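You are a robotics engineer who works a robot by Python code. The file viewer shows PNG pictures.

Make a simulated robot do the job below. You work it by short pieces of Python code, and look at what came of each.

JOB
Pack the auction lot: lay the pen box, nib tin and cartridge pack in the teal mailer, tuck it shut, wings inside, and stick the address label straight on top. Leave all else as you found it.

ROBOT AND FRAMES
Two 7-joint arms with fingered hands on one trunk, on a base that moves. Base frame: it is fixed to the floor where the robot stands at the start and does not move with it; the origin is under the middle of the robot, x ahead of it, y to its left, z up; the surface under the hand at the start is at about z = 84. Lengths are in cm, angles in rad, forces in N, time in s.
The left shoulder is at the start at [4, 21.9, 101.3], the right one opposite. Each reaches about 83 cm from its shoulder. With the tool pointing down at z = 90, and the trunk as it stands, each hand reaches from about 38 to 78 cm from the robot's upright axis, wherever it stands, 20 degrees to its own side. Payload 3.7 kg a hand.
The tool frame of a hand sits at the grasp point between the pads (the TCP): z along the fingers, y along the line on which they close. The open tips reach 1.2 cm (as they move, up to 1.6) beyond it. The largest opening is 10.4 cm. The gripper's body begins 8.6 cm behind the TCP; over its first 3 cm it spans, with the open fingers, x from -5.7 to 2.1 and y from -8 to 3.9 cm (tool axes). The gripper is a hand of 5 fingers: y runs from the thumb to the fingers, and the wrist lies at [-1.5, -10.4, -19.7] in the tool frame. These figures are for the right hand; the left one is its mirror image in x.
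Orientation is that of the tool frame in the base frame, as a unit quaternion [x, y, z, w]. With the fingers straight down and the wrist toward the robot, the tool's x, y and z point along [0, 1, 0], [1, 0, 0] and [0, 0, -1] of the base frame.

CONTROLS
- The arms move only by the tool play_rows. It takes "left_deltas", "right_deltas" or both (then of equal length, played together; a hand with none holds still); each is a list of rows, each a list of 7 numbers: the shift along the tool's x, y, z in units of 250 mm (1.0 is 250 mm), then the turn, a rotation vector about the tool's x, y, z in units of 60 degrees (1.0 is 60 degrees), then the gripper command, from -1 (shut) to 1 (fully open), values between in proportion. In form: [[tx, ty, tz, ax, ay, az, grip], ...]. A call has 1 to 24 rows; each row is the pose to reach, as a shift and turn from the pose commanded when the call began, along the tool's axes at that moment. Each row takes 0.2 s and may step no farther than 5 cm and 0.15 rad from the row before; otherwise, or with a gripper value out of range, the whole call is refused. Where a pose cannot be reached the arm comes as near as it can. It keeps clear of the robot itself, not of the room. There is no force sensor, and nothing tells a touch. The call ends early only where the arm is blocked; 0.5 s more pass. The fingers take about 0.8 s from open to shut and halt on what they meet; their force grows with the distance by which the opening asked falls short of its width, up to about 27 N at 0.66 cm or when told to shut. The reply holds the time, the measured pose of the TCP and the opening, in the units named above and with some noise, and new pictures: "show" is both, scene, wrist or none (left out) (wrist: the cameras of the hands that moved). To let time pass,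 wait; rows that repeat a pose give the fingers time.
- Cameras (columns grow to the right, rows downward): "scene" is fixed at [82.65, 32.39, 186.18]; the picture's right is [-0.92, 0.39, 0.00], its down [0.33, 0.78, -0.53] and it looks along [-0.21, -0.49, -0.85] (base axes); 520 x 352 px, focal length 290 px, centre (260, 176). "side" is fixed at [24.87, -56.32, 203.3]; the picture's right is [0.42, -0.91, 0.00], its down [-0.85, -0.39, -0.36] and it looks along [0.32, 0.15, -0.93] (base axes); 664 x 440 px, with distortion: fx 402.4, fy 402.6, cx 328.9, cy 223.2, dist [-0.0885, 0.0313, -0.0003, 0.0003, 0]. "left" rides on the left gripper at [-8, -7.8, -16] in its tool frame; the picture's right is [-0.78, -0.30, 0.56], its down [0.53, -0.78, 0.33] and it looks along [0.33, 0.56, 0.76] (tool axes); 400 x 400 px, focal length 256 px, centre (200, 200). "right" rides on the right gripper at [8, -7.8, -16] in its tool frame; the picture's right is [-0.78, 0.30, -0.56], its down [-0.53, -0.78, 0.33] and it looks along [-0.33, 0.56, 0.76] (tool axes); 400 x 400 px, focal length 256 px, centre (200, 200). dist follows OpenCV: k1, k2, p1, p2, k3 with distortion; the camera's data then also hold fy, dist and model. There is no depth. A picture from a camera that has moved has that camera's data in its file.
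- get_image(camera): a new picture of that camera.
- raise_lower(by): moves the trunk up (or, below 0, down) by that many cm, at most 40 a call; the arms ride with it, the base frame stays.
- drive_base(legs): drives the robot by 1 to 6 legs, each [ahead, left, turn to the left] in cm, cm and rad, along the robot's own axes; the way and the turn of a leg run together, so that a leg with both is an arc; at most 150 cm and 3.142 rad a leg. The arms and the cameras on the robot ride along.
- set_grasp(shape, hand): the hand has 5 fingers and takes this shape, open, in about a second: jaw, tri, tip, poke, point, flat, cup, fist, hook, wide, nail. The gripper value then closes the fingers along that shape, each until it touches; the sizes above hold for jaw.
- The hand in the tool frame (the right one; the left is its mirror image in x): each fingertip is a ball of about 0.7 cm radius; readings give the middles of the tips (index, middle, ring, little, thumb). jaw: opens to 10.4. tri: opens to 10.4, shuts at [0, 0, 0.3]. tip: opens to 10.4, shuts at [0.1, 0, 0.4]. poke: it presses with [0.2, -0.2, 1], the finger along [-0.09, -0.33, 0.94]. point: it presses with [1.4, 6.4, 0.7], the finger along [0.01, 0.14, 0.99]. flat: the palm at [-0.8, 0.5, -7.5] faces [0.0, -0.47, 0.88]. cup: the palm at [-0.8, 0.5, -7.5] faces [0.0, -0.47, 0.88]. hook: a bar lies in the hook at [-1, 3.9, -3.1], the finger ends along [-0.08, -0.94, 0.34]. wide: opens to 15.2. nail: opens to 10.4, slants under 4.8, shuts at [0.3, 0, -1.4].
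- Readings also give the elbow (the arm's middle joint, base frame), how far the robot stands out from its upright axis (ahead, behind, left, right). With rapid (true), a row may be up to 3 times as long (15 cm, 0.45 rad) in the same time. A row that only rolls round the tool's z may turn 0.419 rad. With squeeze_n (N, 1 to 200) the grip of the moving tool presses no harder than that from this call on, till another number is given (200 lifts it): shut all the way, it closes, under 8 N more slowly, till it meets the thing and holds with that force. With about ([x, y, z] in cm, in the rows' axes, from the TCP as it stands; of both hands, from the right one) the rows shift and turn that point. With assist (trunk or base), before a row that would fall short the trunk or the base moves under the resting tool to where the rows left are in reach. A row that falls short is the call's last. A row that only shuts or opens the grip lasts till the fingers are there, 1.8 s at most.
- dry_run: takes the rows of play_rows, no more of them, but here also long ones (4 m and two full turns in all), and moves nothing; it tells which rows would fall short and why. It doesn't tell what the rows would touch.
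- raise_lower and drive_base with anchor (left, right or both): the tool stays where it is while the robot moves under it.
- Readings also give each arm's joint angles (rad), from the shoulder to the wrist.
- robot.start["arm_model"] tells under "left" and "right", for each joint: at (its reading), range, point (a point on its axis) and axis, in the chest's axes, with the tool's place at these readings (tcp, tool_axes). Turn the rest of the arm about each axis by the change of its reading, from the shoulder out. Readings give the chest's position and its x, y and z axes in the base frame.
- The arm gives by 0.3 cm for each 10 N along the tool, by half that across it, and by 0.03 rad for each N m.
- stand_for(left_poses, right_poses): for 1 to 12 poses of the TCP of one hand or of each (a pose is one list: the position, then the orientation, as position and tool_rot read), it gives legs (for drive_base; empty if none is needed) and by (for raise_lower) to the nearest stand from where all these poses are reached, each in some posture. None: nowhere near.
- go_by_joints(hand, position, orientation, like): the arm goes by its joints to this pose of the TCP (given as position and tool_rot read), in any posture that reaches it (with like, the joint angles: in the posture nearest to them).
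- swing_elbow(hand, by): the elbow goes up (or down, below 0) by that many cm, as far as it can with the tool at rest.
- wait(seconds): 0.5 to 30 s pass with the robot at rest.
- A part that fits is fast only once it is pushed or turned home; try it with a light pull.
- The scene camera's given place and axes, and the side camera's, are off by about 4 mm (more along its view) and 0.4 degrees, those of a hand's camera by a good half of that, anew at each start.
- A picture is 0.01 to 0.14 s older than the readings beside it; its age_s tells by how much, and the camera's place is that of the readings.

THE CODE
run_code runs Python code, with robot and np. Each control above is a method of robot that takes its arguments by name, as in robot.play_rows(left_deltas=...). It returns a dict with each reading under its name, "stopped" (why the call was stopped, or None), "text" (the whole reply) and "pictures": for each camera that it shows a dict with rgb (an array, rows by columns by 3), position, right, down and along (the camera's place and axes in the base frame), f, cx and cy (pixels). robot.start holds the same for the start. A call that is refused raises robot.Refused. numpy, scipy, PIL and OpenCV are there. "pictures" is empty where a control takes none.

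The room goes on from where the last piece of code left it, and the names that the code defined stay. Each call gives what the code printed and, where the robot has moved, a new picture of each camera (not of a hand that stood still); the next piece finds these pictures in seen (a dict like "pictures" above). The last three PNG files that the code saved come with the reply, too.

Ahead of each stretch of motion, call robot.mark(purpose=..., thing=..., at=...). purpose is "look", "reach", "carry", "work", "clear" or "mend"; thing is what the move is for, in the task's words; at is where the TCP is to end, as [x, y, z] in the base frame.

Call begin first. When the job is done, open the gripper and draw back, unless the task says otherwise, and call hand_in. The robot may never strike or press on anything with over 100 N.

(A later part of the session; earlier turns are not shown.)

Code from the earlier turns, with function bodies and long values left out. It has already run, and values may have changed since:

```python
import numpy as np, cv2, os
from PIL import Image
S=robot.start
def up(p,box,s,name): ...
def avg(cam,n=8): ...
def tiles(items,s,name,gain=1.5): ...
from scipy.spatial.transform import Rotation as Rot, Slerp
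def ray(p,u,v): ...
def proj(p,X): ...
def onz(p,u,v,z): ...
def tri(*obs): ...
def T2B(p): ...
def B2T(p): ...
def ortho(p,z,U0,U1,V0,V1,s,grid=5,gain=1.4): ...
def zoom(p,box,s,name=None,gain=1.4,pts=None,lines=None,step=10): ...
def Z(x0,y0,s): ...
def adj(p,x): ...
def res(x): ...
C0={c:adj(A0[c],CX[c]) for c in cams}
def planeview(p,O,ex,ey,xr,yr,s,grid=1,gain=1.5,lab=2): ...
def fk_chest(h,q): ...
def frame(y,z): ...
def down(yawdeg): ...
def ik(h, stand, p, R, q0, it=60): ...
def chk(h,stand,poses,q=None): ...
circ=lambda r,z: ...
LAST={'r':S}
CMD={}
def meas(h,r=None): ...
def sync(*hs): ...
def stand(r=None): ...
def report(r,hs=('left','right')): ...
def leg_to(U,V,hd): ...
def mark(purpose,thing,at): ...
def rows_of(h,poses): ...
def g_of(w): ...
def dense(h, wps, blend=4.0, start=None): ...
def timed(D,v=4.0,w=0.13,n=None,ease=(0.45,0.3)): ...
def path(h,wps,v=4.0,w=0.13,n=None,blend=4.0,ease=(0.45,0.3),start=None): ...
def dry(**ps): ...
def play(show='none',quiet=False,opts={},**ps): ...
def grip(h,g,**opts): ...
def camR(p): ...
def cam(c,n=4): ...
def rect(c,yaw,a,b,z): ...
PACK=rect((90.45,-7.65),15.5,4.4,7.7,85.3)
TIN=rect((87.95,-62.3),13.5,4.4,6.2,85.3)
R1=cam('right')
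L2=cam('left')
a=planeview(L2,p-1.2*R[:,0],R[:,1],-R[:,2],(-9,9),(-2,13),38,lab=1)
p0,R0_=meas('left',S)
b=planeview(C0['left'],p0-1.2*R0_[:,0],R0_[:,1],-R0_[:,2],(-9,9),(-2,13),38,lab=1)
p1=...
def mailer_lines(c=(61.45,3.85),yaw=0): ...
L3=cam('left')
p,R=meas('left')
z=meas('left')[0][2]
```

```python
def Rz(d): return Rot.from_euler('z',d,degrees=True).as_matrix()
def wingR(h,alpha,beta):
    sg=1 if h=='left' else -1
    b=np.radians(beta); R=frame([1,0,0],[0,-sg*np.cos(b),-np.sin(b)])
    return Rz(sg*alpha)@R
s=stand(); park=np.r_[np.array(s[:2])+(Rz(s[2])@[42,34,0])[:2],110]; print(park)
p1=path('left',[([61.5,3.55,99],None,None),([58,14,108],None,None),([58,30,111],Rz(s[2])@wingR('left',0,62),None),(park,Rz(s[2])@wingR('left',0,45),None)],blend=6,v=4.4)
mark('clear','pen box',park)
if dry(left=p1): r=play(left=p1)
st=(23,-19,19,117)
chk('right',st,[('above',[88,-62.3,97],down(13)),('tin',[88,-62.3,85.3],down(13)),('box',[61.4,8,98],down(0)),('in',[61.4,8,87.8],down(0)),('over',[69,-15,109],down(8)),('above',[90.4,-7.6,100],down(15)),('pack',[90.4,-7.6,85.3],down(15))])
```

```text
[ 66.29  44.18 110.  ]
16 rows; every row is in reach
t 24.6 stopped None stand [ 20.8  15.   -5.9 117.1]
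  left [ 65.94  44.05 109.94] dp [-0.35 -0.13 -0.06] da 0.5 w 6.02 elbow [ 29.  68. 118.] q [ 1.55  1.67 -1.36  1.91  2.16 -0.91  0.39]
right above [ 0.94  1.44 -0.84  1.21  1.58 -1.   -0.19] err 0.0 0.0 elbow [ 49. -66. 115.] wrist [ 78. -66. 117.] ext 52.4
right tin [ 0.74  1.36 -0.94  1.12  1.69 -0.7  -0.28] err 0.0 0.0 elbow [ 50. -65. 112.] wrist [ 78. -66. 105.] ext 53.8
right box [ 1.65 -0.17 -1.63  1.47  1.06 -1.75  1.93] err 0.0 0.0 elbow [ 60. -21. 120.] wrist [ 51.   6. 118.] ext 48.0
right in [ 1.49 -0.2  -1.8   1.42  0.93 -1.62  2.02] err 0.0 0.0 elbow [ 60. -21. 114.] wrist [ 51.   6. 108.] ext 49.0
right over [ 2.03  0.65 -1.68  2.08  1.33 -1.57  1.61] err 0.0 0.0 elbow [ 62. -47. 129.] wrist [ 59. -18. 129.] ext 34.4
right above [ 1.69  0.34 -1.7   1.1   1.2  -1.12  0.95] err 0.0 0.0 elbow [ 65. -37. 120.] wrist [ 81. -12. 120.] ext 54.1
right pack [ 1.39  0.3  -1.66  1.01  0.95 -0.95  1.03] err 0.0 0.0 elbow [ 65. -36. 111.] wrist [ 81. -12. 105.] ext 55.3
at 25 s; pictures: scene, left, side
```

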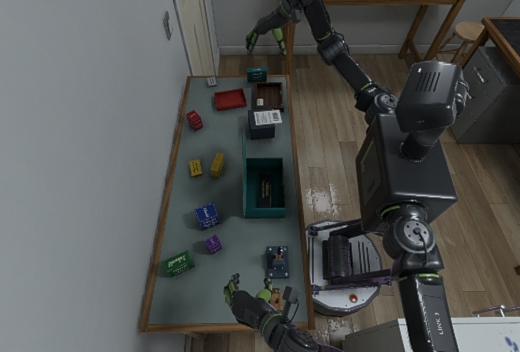

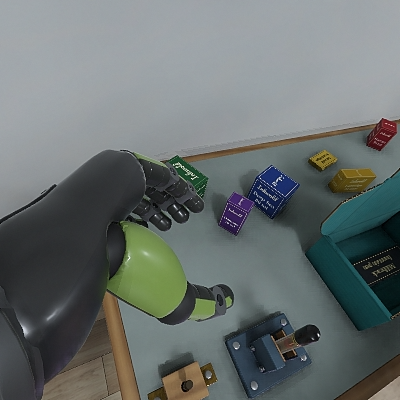

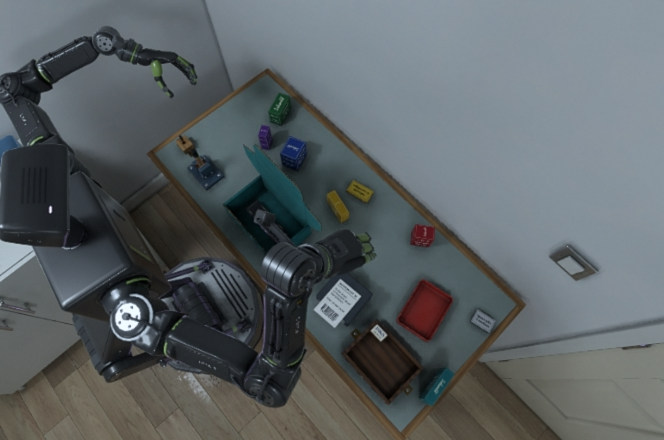

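```python
mark('reach','nib tin',[87.95,-62.3,85.3])
r=robot.drive_base(legs=[leg_to(23,-19,19)]); LAST['r']=r; sync(); report(r)
p1=path('right',[([85,-58,108],down(14),g_of(8)),([87.95,-62.3,98],down(13.5),g_of(6.4)),([87.95,-62.3,90],None,None)],blend=6,v=4.4,ease=(0.45,0.2))
if dry(right=p1+path('right',[([87.95,-62.3,85.2],None,None)],start=p1[-1])):
    r=play(right=p1); print(r['right_fingertips'])
    R2=cam('right'); zoom(R2,(60,120,300,360),4.5,'a.png',gain=1.2,lines=[TIN,rect((87.95,-62.3),13.5,4.4,6.2,84.1)])
```

```text
t 27.1 stopped None stand [ 23.1 -18.7  19.2 117.2]
  left [ 51.48  26.88 109.99] dp [0. 0. 0.] da 0.0 w 6.02 elbow [  8.  33. 117.] q [ 1.55  1.67 -1.36  1.91  2.16 -0.91  0.39]
  right [ 77.14 -39.84 125.84] dp [0. 0. 0.] da 0.0 w 10.36 elbow [ 59. -58. 121.] q [ 1.7   1.04 -0.68  1.64  1.32 -2.01  0.43]
16 rows; every row is in reach
t 30.7 stopped None stand [ 23.1 -18.9  19.2 117.2]
  right [ 88.05 -62.46  90.09] dp [ 0.1  -0.16  0.09] da 0.1 w 6.5 elbow [ 49. -66. 114.] q [ 0.88  1.44 -1.02  1.19  1.69 -0.78 -0.25]
[[0.69, 3.94, 0.36], [-1.08, 3.89, 0.34], [-2.72, 3.94, 0.04], [-4.31, 4.21, -1.18], [-0.01, -4.01, 0.41]]
at 31 s; pictures: scene, right, left, side, a.png
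```

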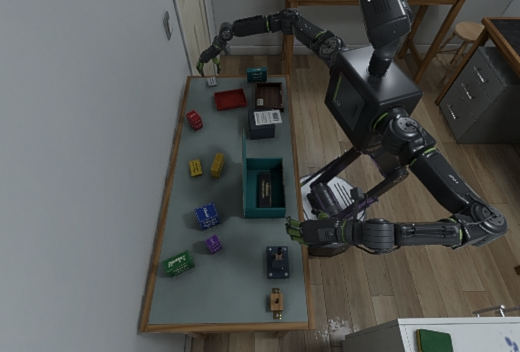

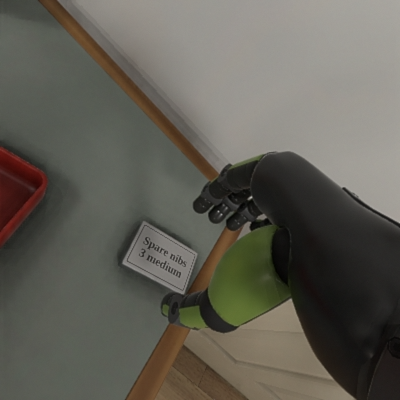

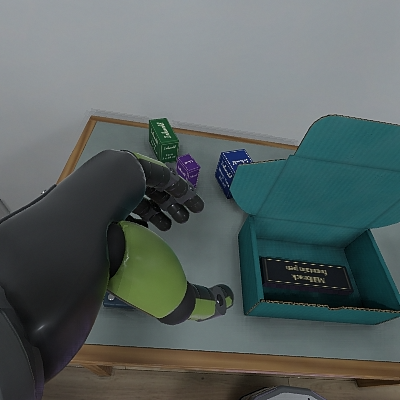

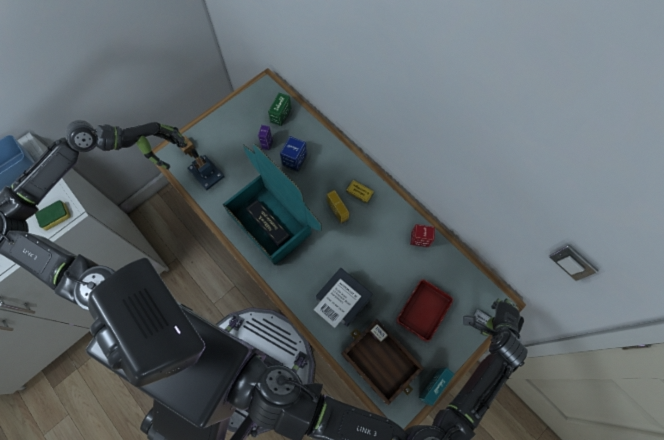

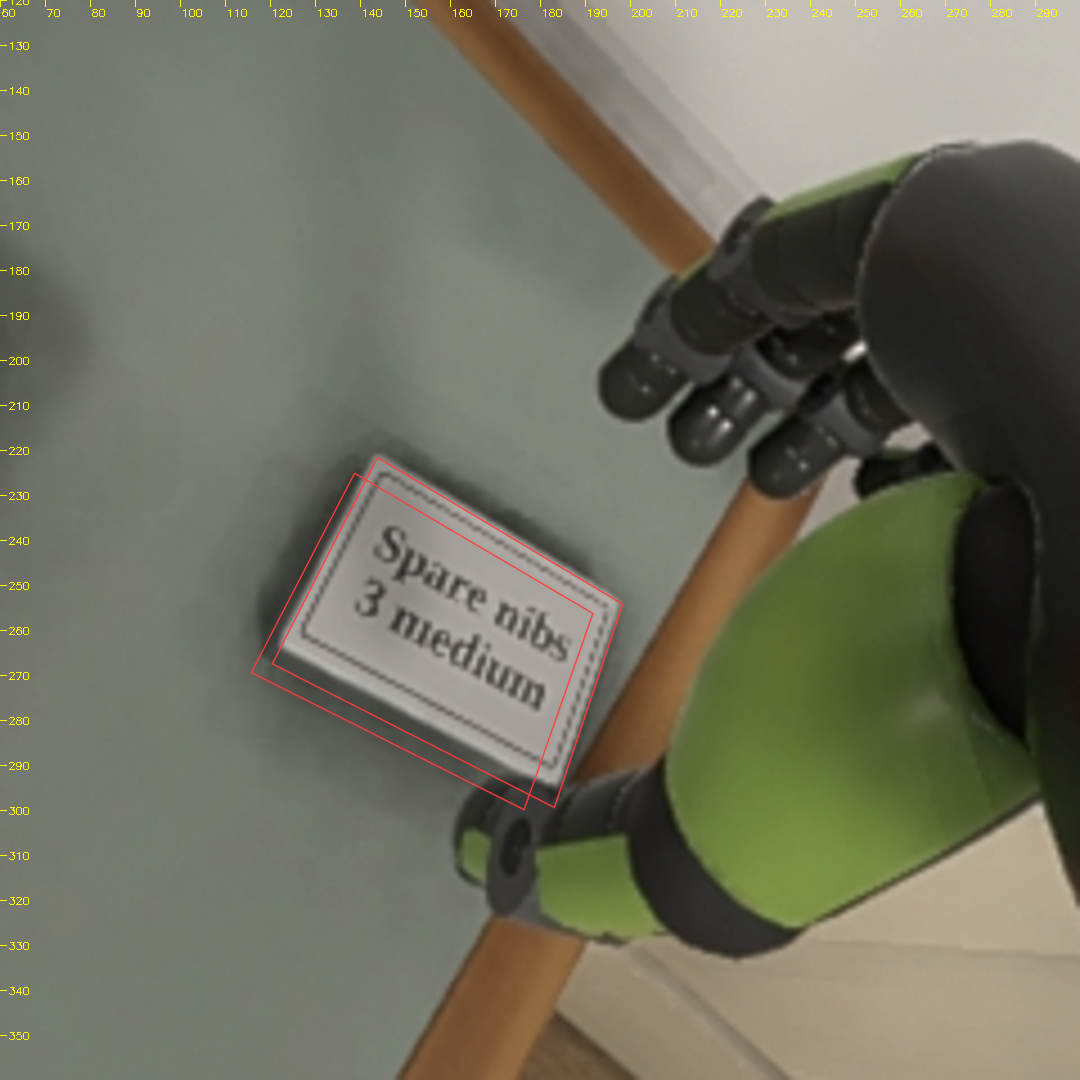

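```python
r=play(right=path('right',[([87.93,-61.9,85.2],None,None)],v=2.5,ease=(0.6,0.2)))
r=grip('right',-1,squeeze_n=10); print(r['right_fingertips'])
R3=cam('right'); zoom(R3,(100,140,300,340),5,'a.png',gain=1.3)
Image.fromarray(ortho(R3,85.4,83,93,-68,-57,50,1,1.3)).save('b.png')
L5=cam('left')
zoom(L5,(220,100,400,340),5,'c.png',gain=1.5,lines=mailer_lines()+[rect((61.3,3.75),90,16.3,4.5,86.7)])
```

```text
t 31.8 stopped None stand [ 23.1 -18.9  19.2 117.2]
  right [ 88.13 -62.08  85.27] dp [ 0.2  -0.18  0.07] da 0.1 w 6.5 elbow [ 50. -65. 113.] q [ 0.8   1.39 -1.04  1.14  1.73 -0.67 -0.28]
t 32.5 stopped None stand [ 23.1 -18.9  19.2 117.2]
  right [ 88.09 -62.05  85.29] dp [ 0.16 -0.15  0.09] da 0.1 w 5.47 elbow [ 50. -65. 113.] q [ 0.8   1.39 -1.04  1.14  1.73 -0.67 -0.28]
[[0.54, 3.49, 0.39], [-1.16, 3.12, 0.42], [-2.69, 3.17, -0.01], [-4.16, 3.4, -1.16], [-0.03, -3.55, 0.34]]
at 33 s; pictures: scene, right, side, a.png, b.png, c.png
```

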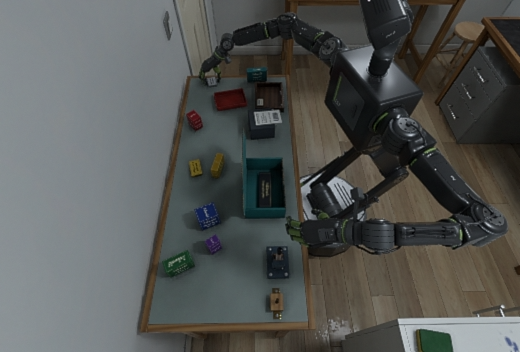

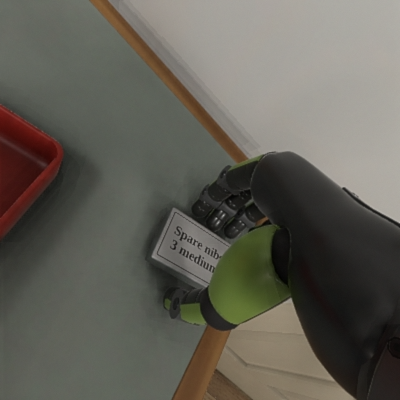

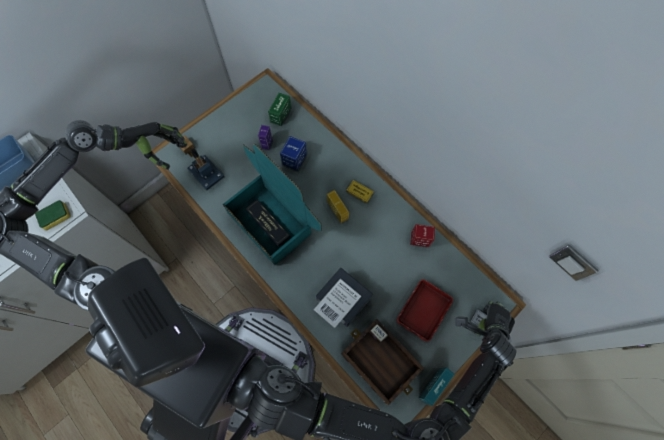

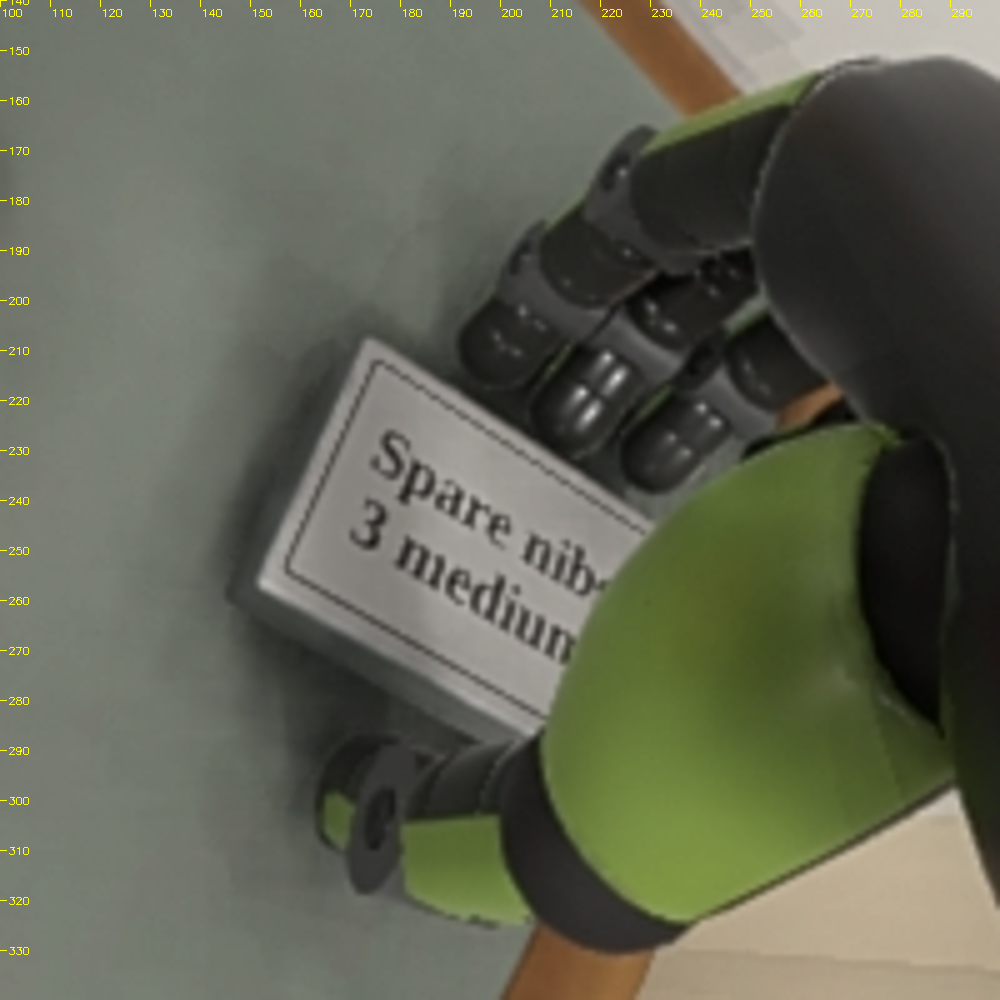

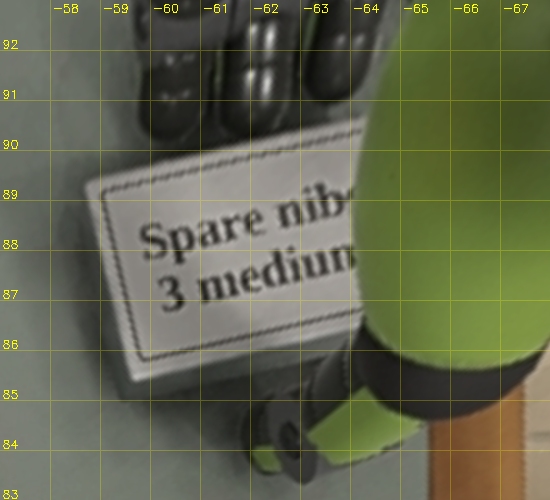

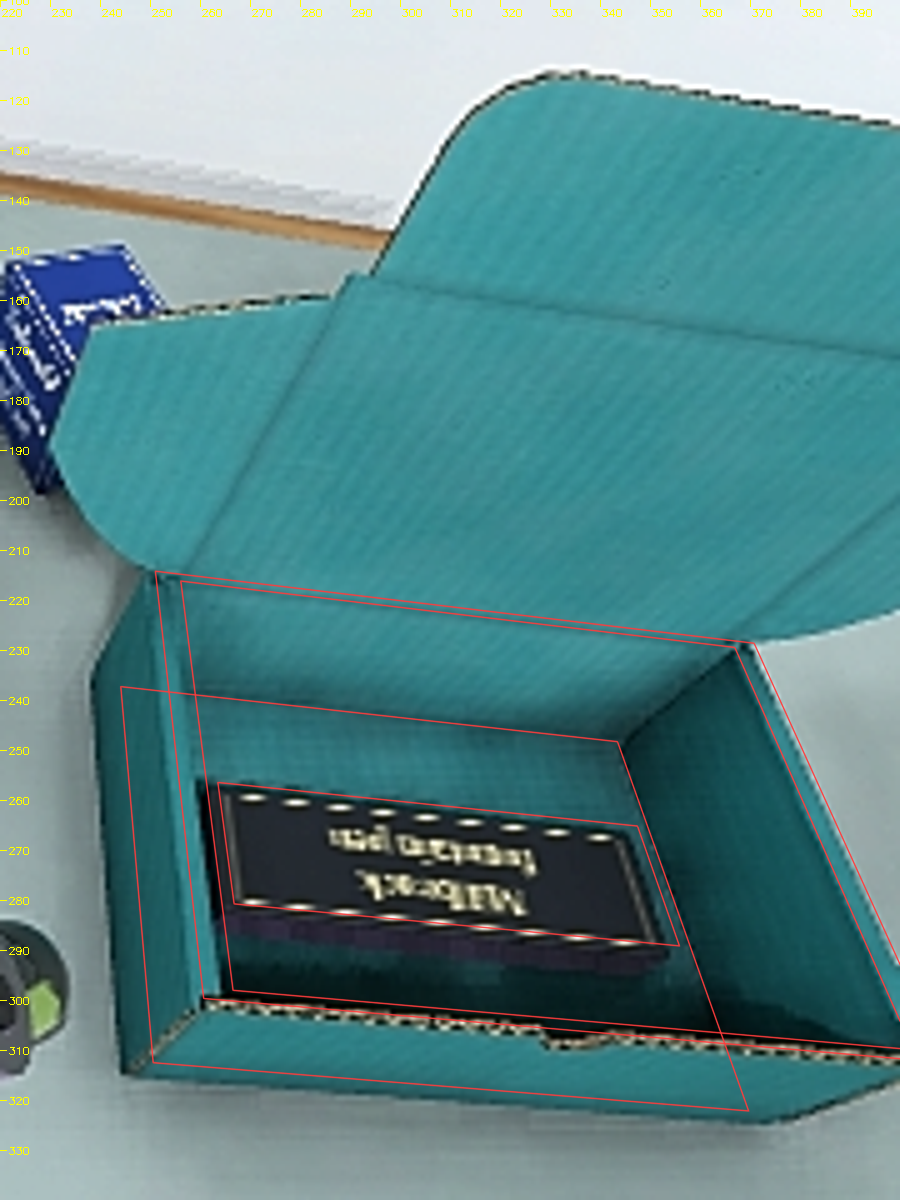

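```python
p,R=CMD['right']
r=play(right=[(p+[0,0,0.3],R,-1)]*3); print(r['right_fingertips'])
R3=cam('right'); zoom(R3,(100,140,300,340),5,'a.png',gain=1.3)
```

```text
t 33.6 stopped None stand [ 23.1 -18.9  19.2 117.2]
  right [ 88.03 -62.05  85.38] dp [ 0.1  -0.15 -0.12] da 0.1 w 3.49 elbow [ 50. -66. 113.] q [ 0.8   1.39 -1.04  1.15  1.72 -0.68 -0.28]
[[0.54, 2.27, 0.55], [-1.09, 2.28, 0.48], [-2.71, 2.22, 0.1], [-4.32, 1.98, -1.2], [0.01, -2.97, 0.38]]
at 34 s; pictures: scene, right, side, a.png
```

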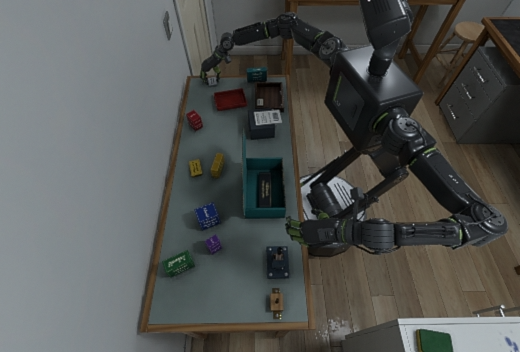

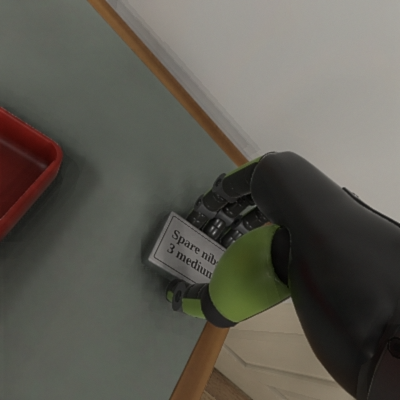

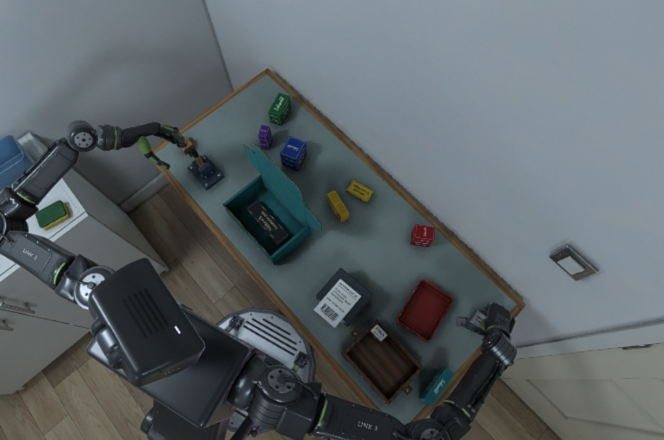

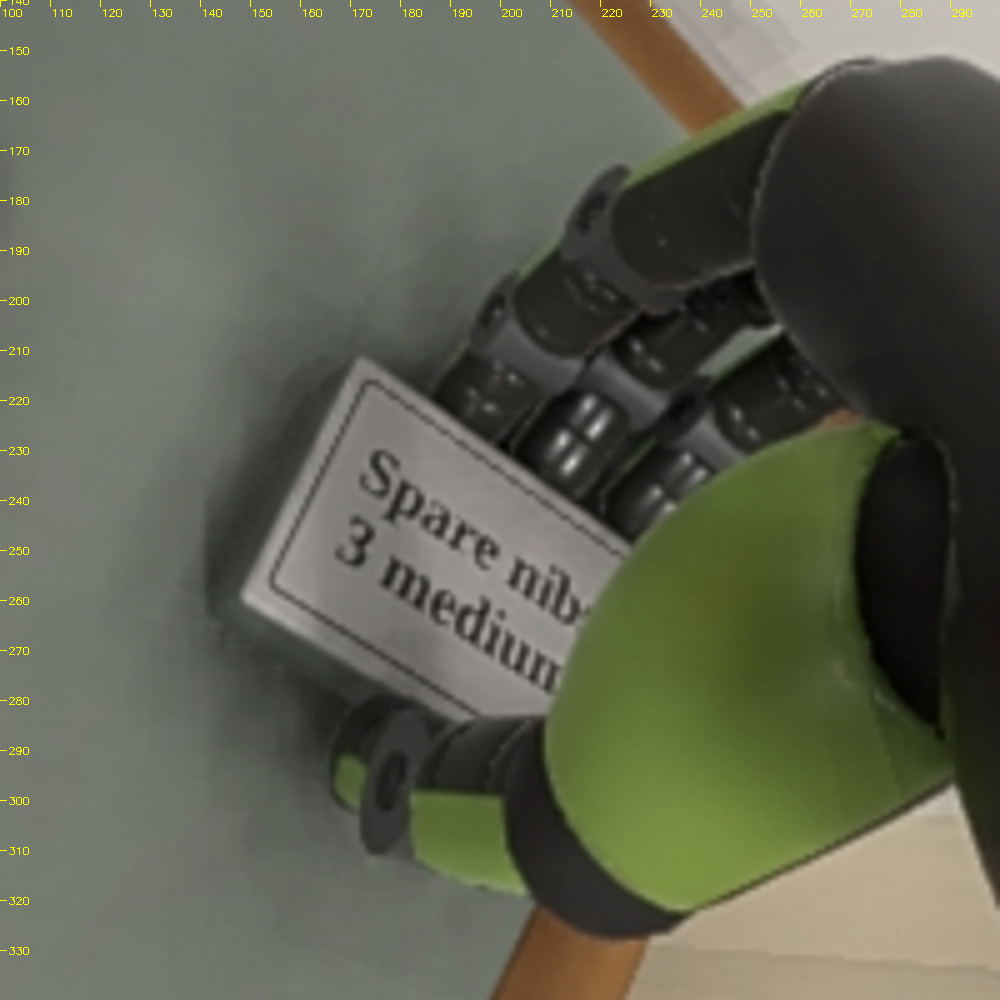

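```python
mark('carry','nib tin',[61.6,8.4,88.0])
p1=path('right',[([87.9,-61.9,95],None,None),([72,-44,104],down(8),None),([60,-22,104],down(3),None),([60.3,5,102],down(0),None),([61.5,8.4,97],down(0),None),([61.55,8.4,90],down(0),None)],blend=6,v=4.7,ease=(0.3,0.25))
print(len(p1))
if dry(right=p1):
    r=play(right=p1); print(r['right_fingertips'])
    R4=cam('right'); p,R=meas('right')
    zoom(R4,(0,0,400,400),2.8,'a.png',gain=1.8,lines=mailer_lines()+[rect((61.3,3.9),90,16.3,4.5,86.7),rect(p[:2]+[-0.35,-0.2],0,4.1,6.2,p[2])],step=20)
```

```text
24
24 rows; right hand would fall short: row 12, 13, 14 (row 12: joint 4 at its end (1 is at the shoulder); short by 3.2 cm and 0.017 rad; another posture of the arm reaches the last pose; with assist the robot looks for a place from which the rows are in reach)
right fingertips at the last pose, as now bent (base frame): [[62.2, -16.2, 89.6], [61.6, -17.8, 89.7], [60.9, -19.3, 90.0], [60.1, -20.6, 91.3], [57.1, -14.8, 89.8]]
at 34 s; pictures: scene, side
```

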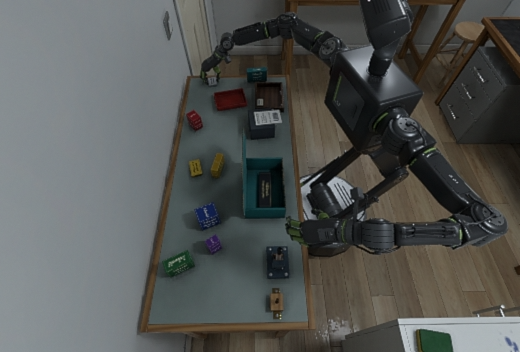

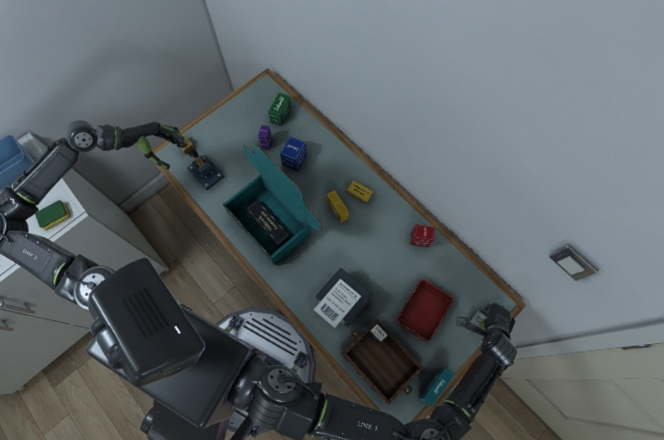

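```python
p1=path('right',[([87.9,-61.9,95],None,None),([76,-42,104],down(12),None),([67.5,-26,104],down(10),None),([60.6,-15,103],down(6),None),([60.5,4,101],down(0),None),([61.5,8.4,97],down(0),None),([61.55,8.4,90],down(0),None)],blend=5,v=4.7,ease=(0.3,0.25))
print(np.array([p for p,_,_ in p1])[8:18].round(1).tolist())
if dry(right=p1):
    r=play(right=p1); print(r['right_fingertips'])
    R4=cam('right'); p,R=meas('right')
    zoom(R4,(0,0,400,400),2.8,'a.png',gain=1.8,lines=mailer_lines()+[rect((61.3,3.9),90,16.3,4.5,86.7),rect(p[:2]+[-0.35,-0.2],0,4.1,6.2,p[2])],step=20)
```

```text
[[74.3, -38.8, 104.0], [72.1, -34.8, 104.0], [69.9, -30.6, 104.0], [67.8, -26.5, 104.0], [65.3, -22.5, 103.7], [62.8, -18.6, 103.3], [60.9, -14.4, 102.9], [60.6, -9.8, 102.5], [60.5, -5.2, 102.0], [60.5, -0.5, 101.5]]
23 rows; every row is in reach
t 39.4 stopped None stand [ 23.3 -18.5  19.2 117.4]
  right [61.42  8.39 90.08] dp [-0.13 -0.01  0.08] da 0.4 w 3.38 elbow [ 60. -21. 113.] q [ 1.44 -0.18 -1.68  1.45  0.86 -1.72  1.96]
[[0.62, 2.26, 0.47], [-1.15, 2.28, 0.35], [-2.8, 2.12, -0.02], [-4.3, 1.8, -1.16], [-0.04, -2.88, 0.34]]
at 39 s; pictures: scene, right, side, a.png
```

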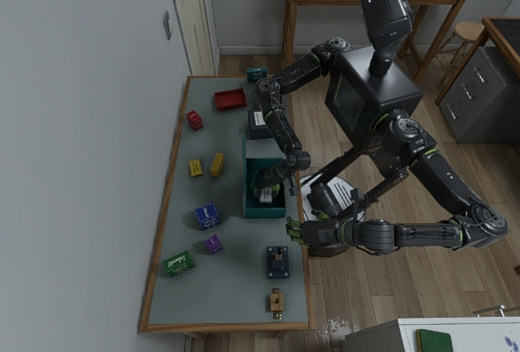

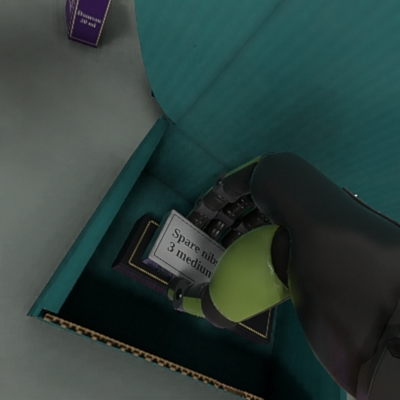

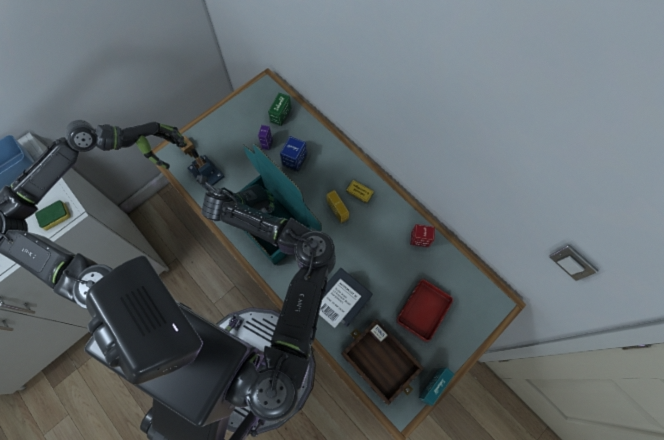

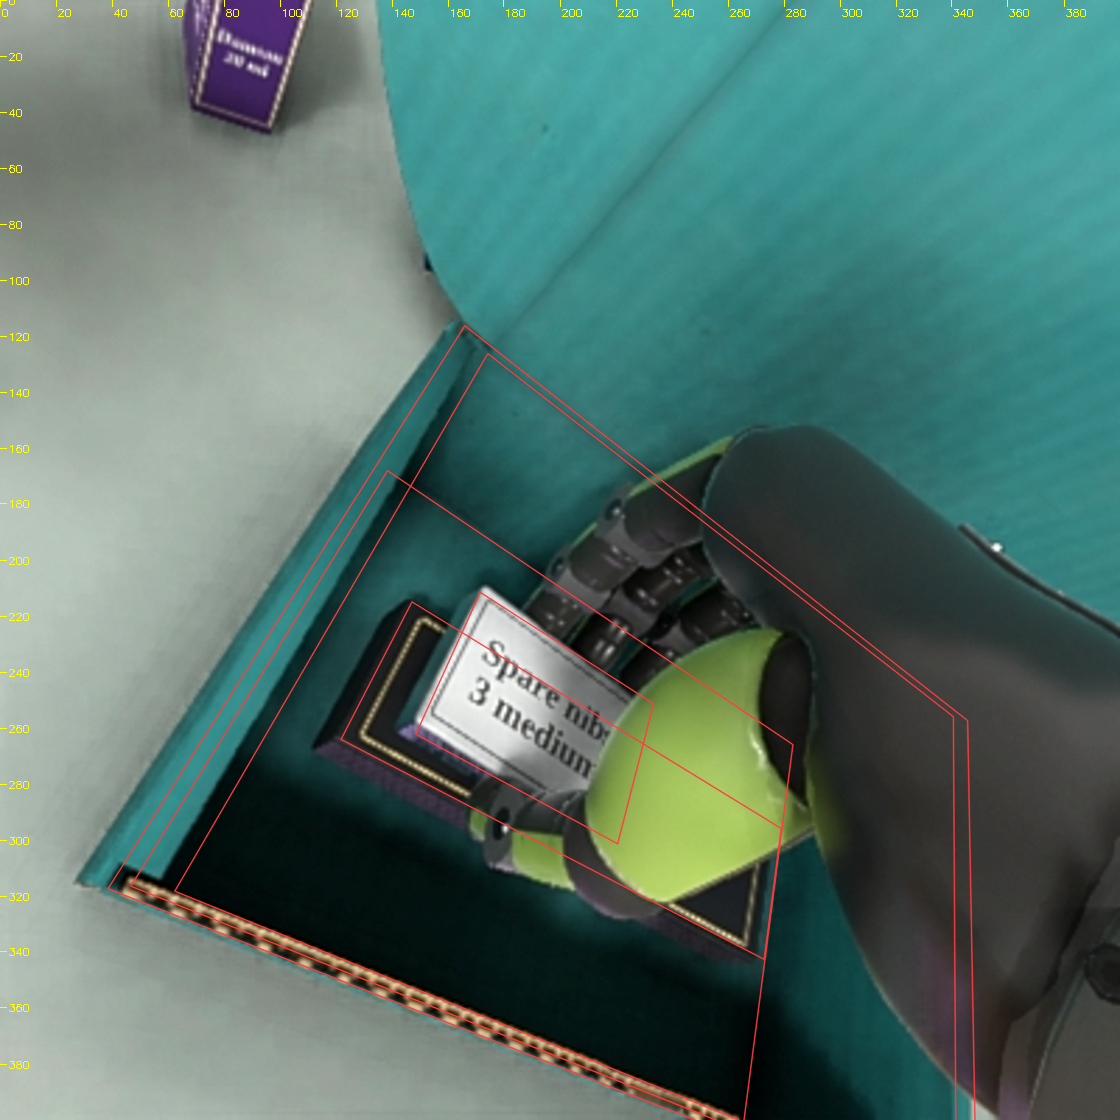

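```python
r=play(right=path('right',[([61.65,8.4,87.9],None,None)],v=1.5,ease=(0.8,0.4)))
mark('clear','nib tin',[61.4,8.4,97])
r=grip('right',g_of(6.2))
R5=cam('right'); zoom(R5,(80,140,300,360),5,'a.png',gain=1.8,lines=[rect((61.3,3.9),90,16.3,4.5,86.7),rect((61.3,8.2),0,4.1,6.2,88)],step=20)
p1=path('right',[([61.3,8.3,98],None,None),([60.3,-2,106],down(2),None),([62,-15,110],down(8),None),([76,-17,111],down(13),None),([88,-9,103],down(15.5),g_of(6.6)),([90.35,-7.25,97],down(15.5),None),([90.35,-7.25,90],None,None)],blend=5,v=4.5,ease=(0.35,0.2))
print(np.array([p for p,_,_ in p1]).round(1).tolist())
dry(right=p1+path('right',[([90.35,-7.25,85.4],None,None)],start=p1[-1]))
```

```text
t 40.4 stopped None stand [ 23.3 -18.5  19.2 117.4]
  right [61.48  8.24 87.89] dp [-0.17 -0.16 -0.01] da 0.4 w 3.39 elbow [ 60. -22. 111.] q [ 1.36 -0.17 -1.67  1.43  0.78 -1.72  1.94]
t 41.6 stopped None stand [ 23.3 -18.5  19.2 117.4]
  right [61.48  8.24 87.9 ] dp [-0.17 -0.16  0.  ] da 0.4 w 6.42 elbow [ 60. -22. 111.] q [ 1.36 -0.17 -1.67  1.44  0.78 -1.72  1.94]
[[61.6, 8.4, 89.4], [61.5, 8.4, 92.4], [61.3, 8.1, 96.7], [61.0, 5.6, 100.1], [60.7, 2.3, 102.7], [60.4, -1.2, 105.2], [60.7, -5.0, 106.9], [61.2, -9.1, 108.2], [61.9, -13.1, 109.4], [65.1, -15.4, 110.2], [69.2, -16.0, 110.5], [73.5, -16.6, 110.8], [77.5, -15.9, 109.9], [80.7, -13.9, 107.9], [83.8, -11.8, 105.8], [86.8, -9.8, 103.6], [89.0, -8.2, 100.3], [90.2, -7.4, 96.4], [90.3, -7.3, 92.9], [90.4, -7.3, 90.8], [90.4, -7.3, 90.0]]
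24 rows; every row is in reach
at 42 s; pictures: scene, right, side, a.png
```

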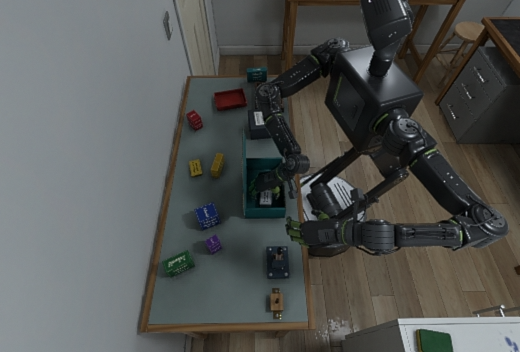

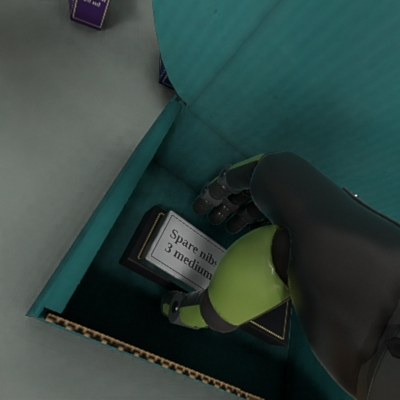

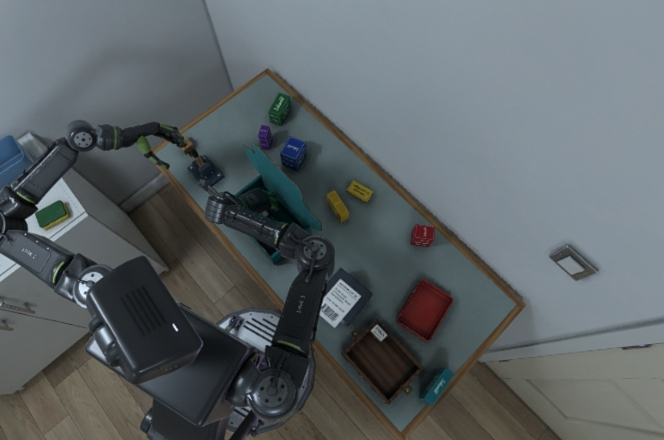

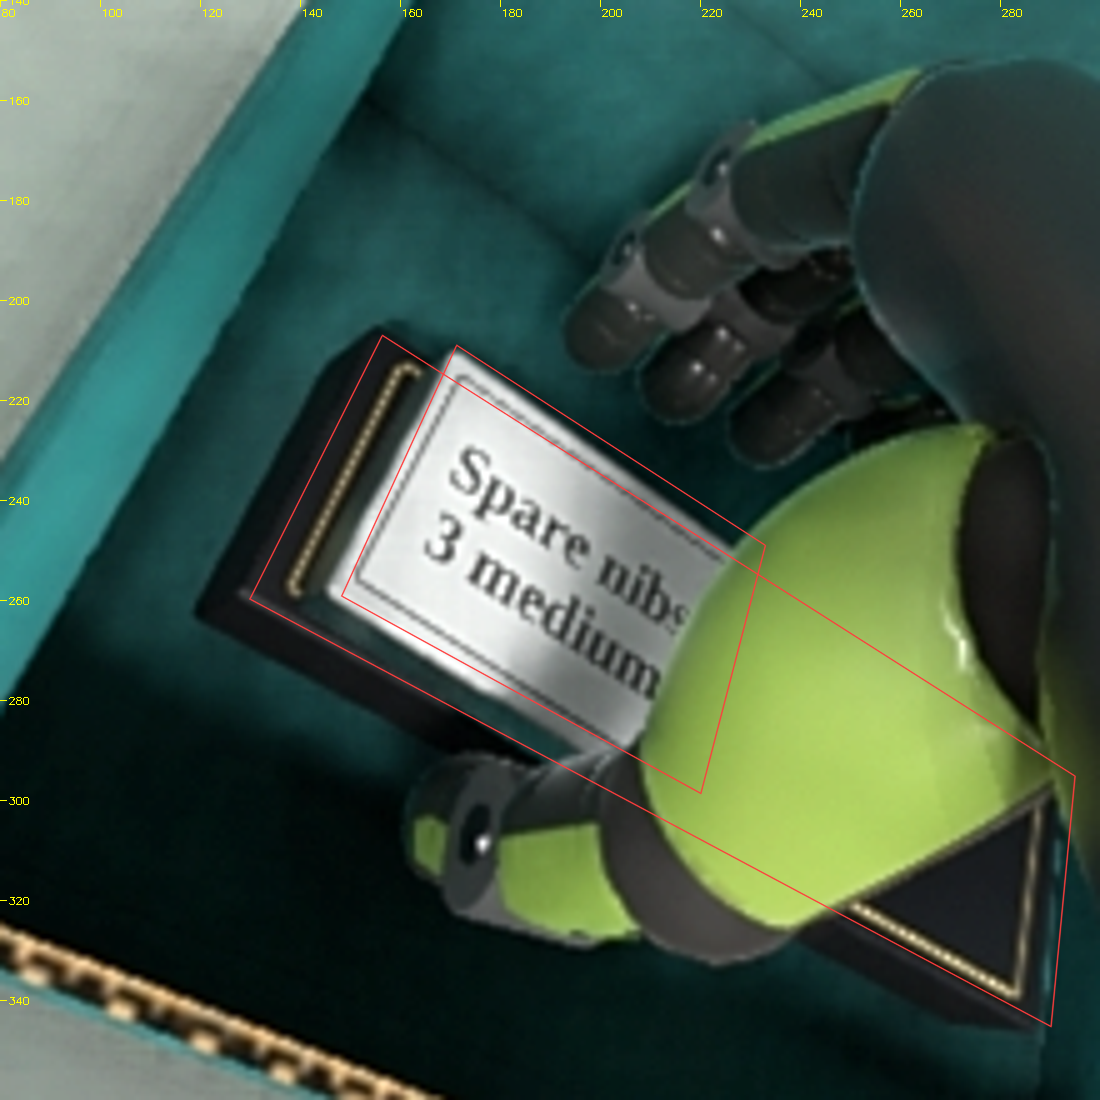

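```python
mark('reach','cartridge pack',[90.35,-7.25,85.45])
r=play(right=p1); print(r['right_fingertips'])
R6=cam('right'); zoom(R6,(60,120,300,360),4.5,'a.png',gain=1.2,lines=[PACK,rect((90.45,-7.65),15.5,4.4,7.7,84.1)])
L6=cam('left'); zoom(L6,(200,60,400,340),4,'c.png',gain=1.5)
```

```text
t 46.3 stopped None stand [ 23.2 -18.7  19.2 116.9]
  right [90.33 -7.3  90.  ] dp [-0.02 -0.05 -0.  ] da 0.4 w 6.72 elbow [ 66. -36. 115.] q [ 1.51  0.35 -1.71  1.11  1.04 -1.    1.03]
[[0.63, 3.86, 0.45], [-1.03, 3.87, 0.43], [-2.83, 4.01, 0.2], [-4.26, 4.21, -1.2], [-0.01, -4.11, 0.31]]
at 46 s; pictures: scene, right, side, a.png, c.png
```

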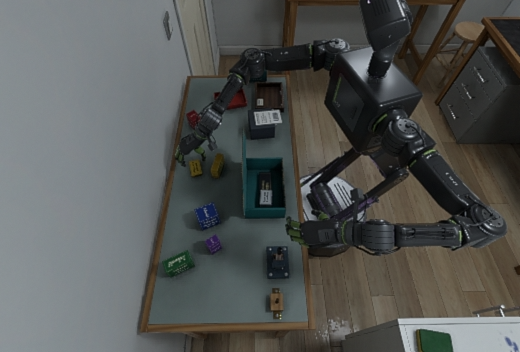

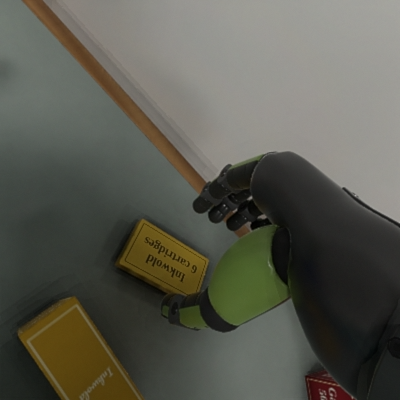

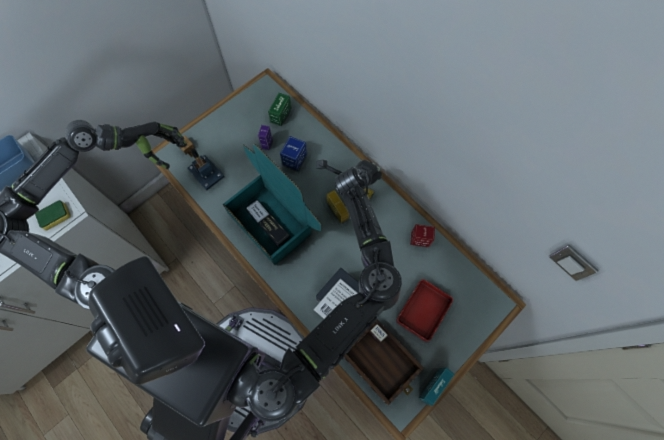

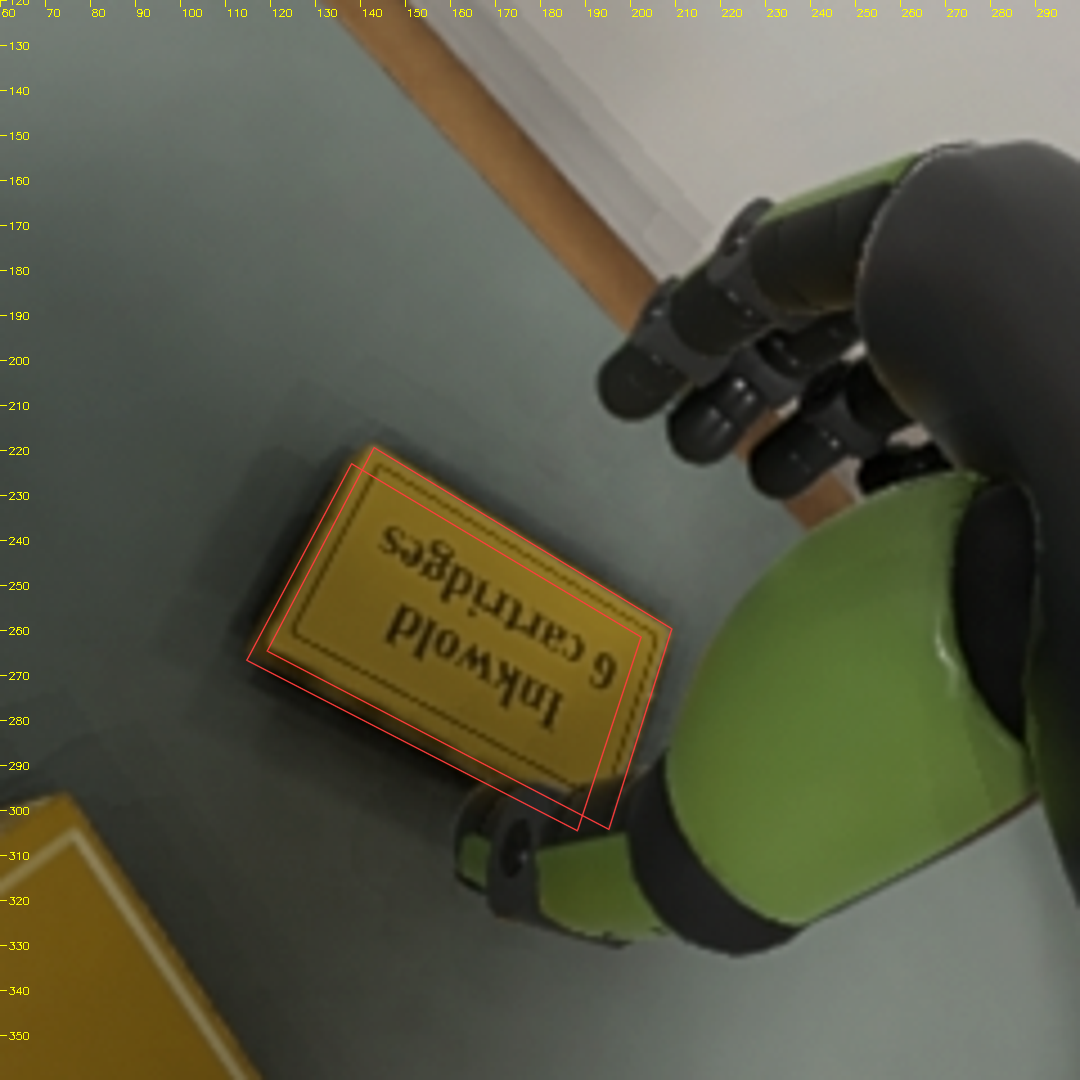

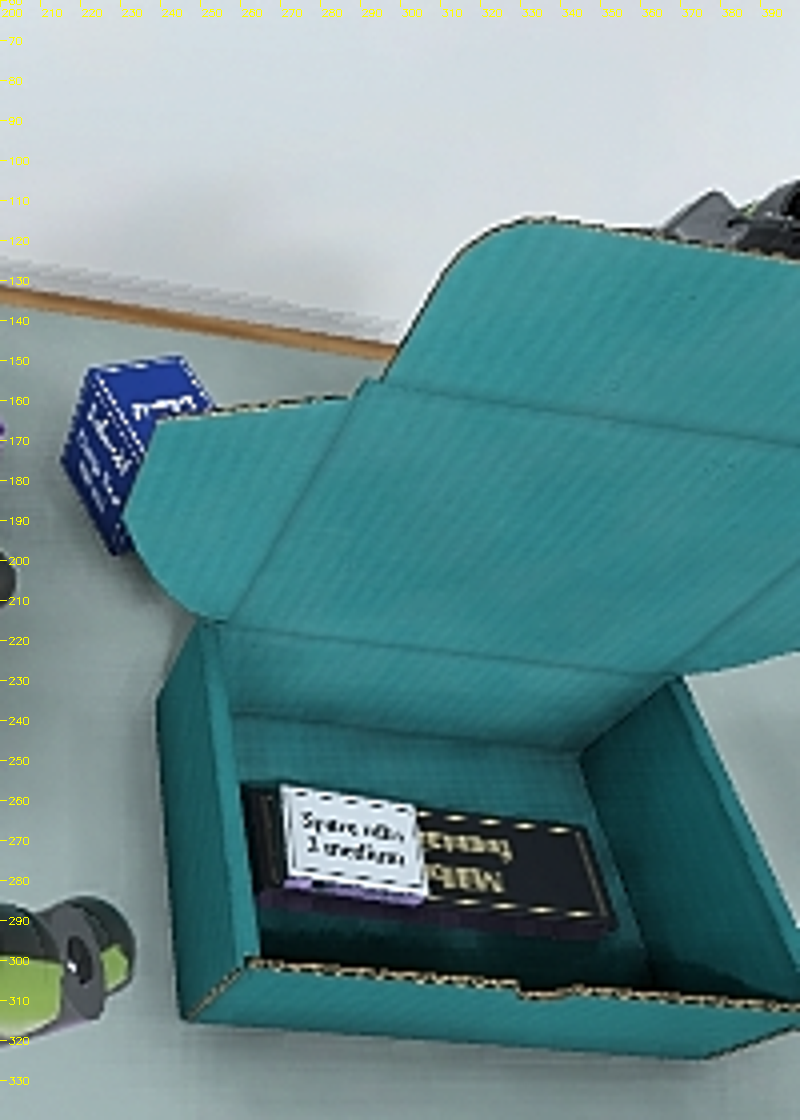

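```python
a=tri((R6,60+68/4.5,120+793/4.5),(R1,70/4.5,100+131/4.5)); b=tri((R1,257/4.5,100+272/4.5),(C0['side'],150+597/3,60+460/3))
print(B2T(a[0]),a[1],B2T(b[0]),b[1])
R=down(15.5); print('thumb outer',np.array([90.35,-7.25,85.5])+R@[0,-5.9,-3],np.array([90.35,-7.25,85.5])+R@[0,-6.0,-7])
```

```text
[83.07 -3.29 89.44] [[-1.3, 0.1], [0.4, -0.0]] [ 81.18 -11.95  89.1 ] [[0.1, 0.2], [-0.0, -0.1]]
thumb outer [84.66 -8.83 88.5 ] [84.57 -8.85 92.5 ]
at 46 s; pictures: none, as the robot has not moved
```

```python
r=play(right=path('right',[([90.35,-7.25,85.5],None,None)],v=2.5,ease=(0.6,0.2)))
r=grip('right',-1,squeeze_n=9); print(r['right_fingertips'])
R7=cam('right'); zoom(R7,(100,140,300,340),5,'a.png',gain=1.5)
Image.fromarray(ortho(R7,85.4,85,96,-13,-2,50,1,1.5)).save('b.png')
```

```text
t 47.4 stopped None stand [ 23.2 -18.7  19.2 116.9]
  right [90.26 -7.38 85.51] dp [-0.09 -0.13  0.01] da 0.4 w 6.72 elbow [ 65. -36. 112.] q [ 1.43  0.33 -1.72  1.06  0.97 -0.94  1.06]
t 49.3 stopped None stand [ 23.2 -18.7  19.2 116.9]
  right [90.27 -7.41 85.53] dp [-0.08 -0.16  0.03] da 0.2 w 3.68 elbow [ 65. -36. 112.] q [ 1.43  0.33 -1.72  1.06  0.97 -0.94  1.06]
[[0.66, 2.39, 0.34], [-1.13, 2.28, 0.38], [-2.8, 2.24, 0.07], [-4.36, 2.04, -1.24], [0.16, -3.12, 0.39]]
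at 49 s; pictures: scene, right, side, a.png, b.png
```

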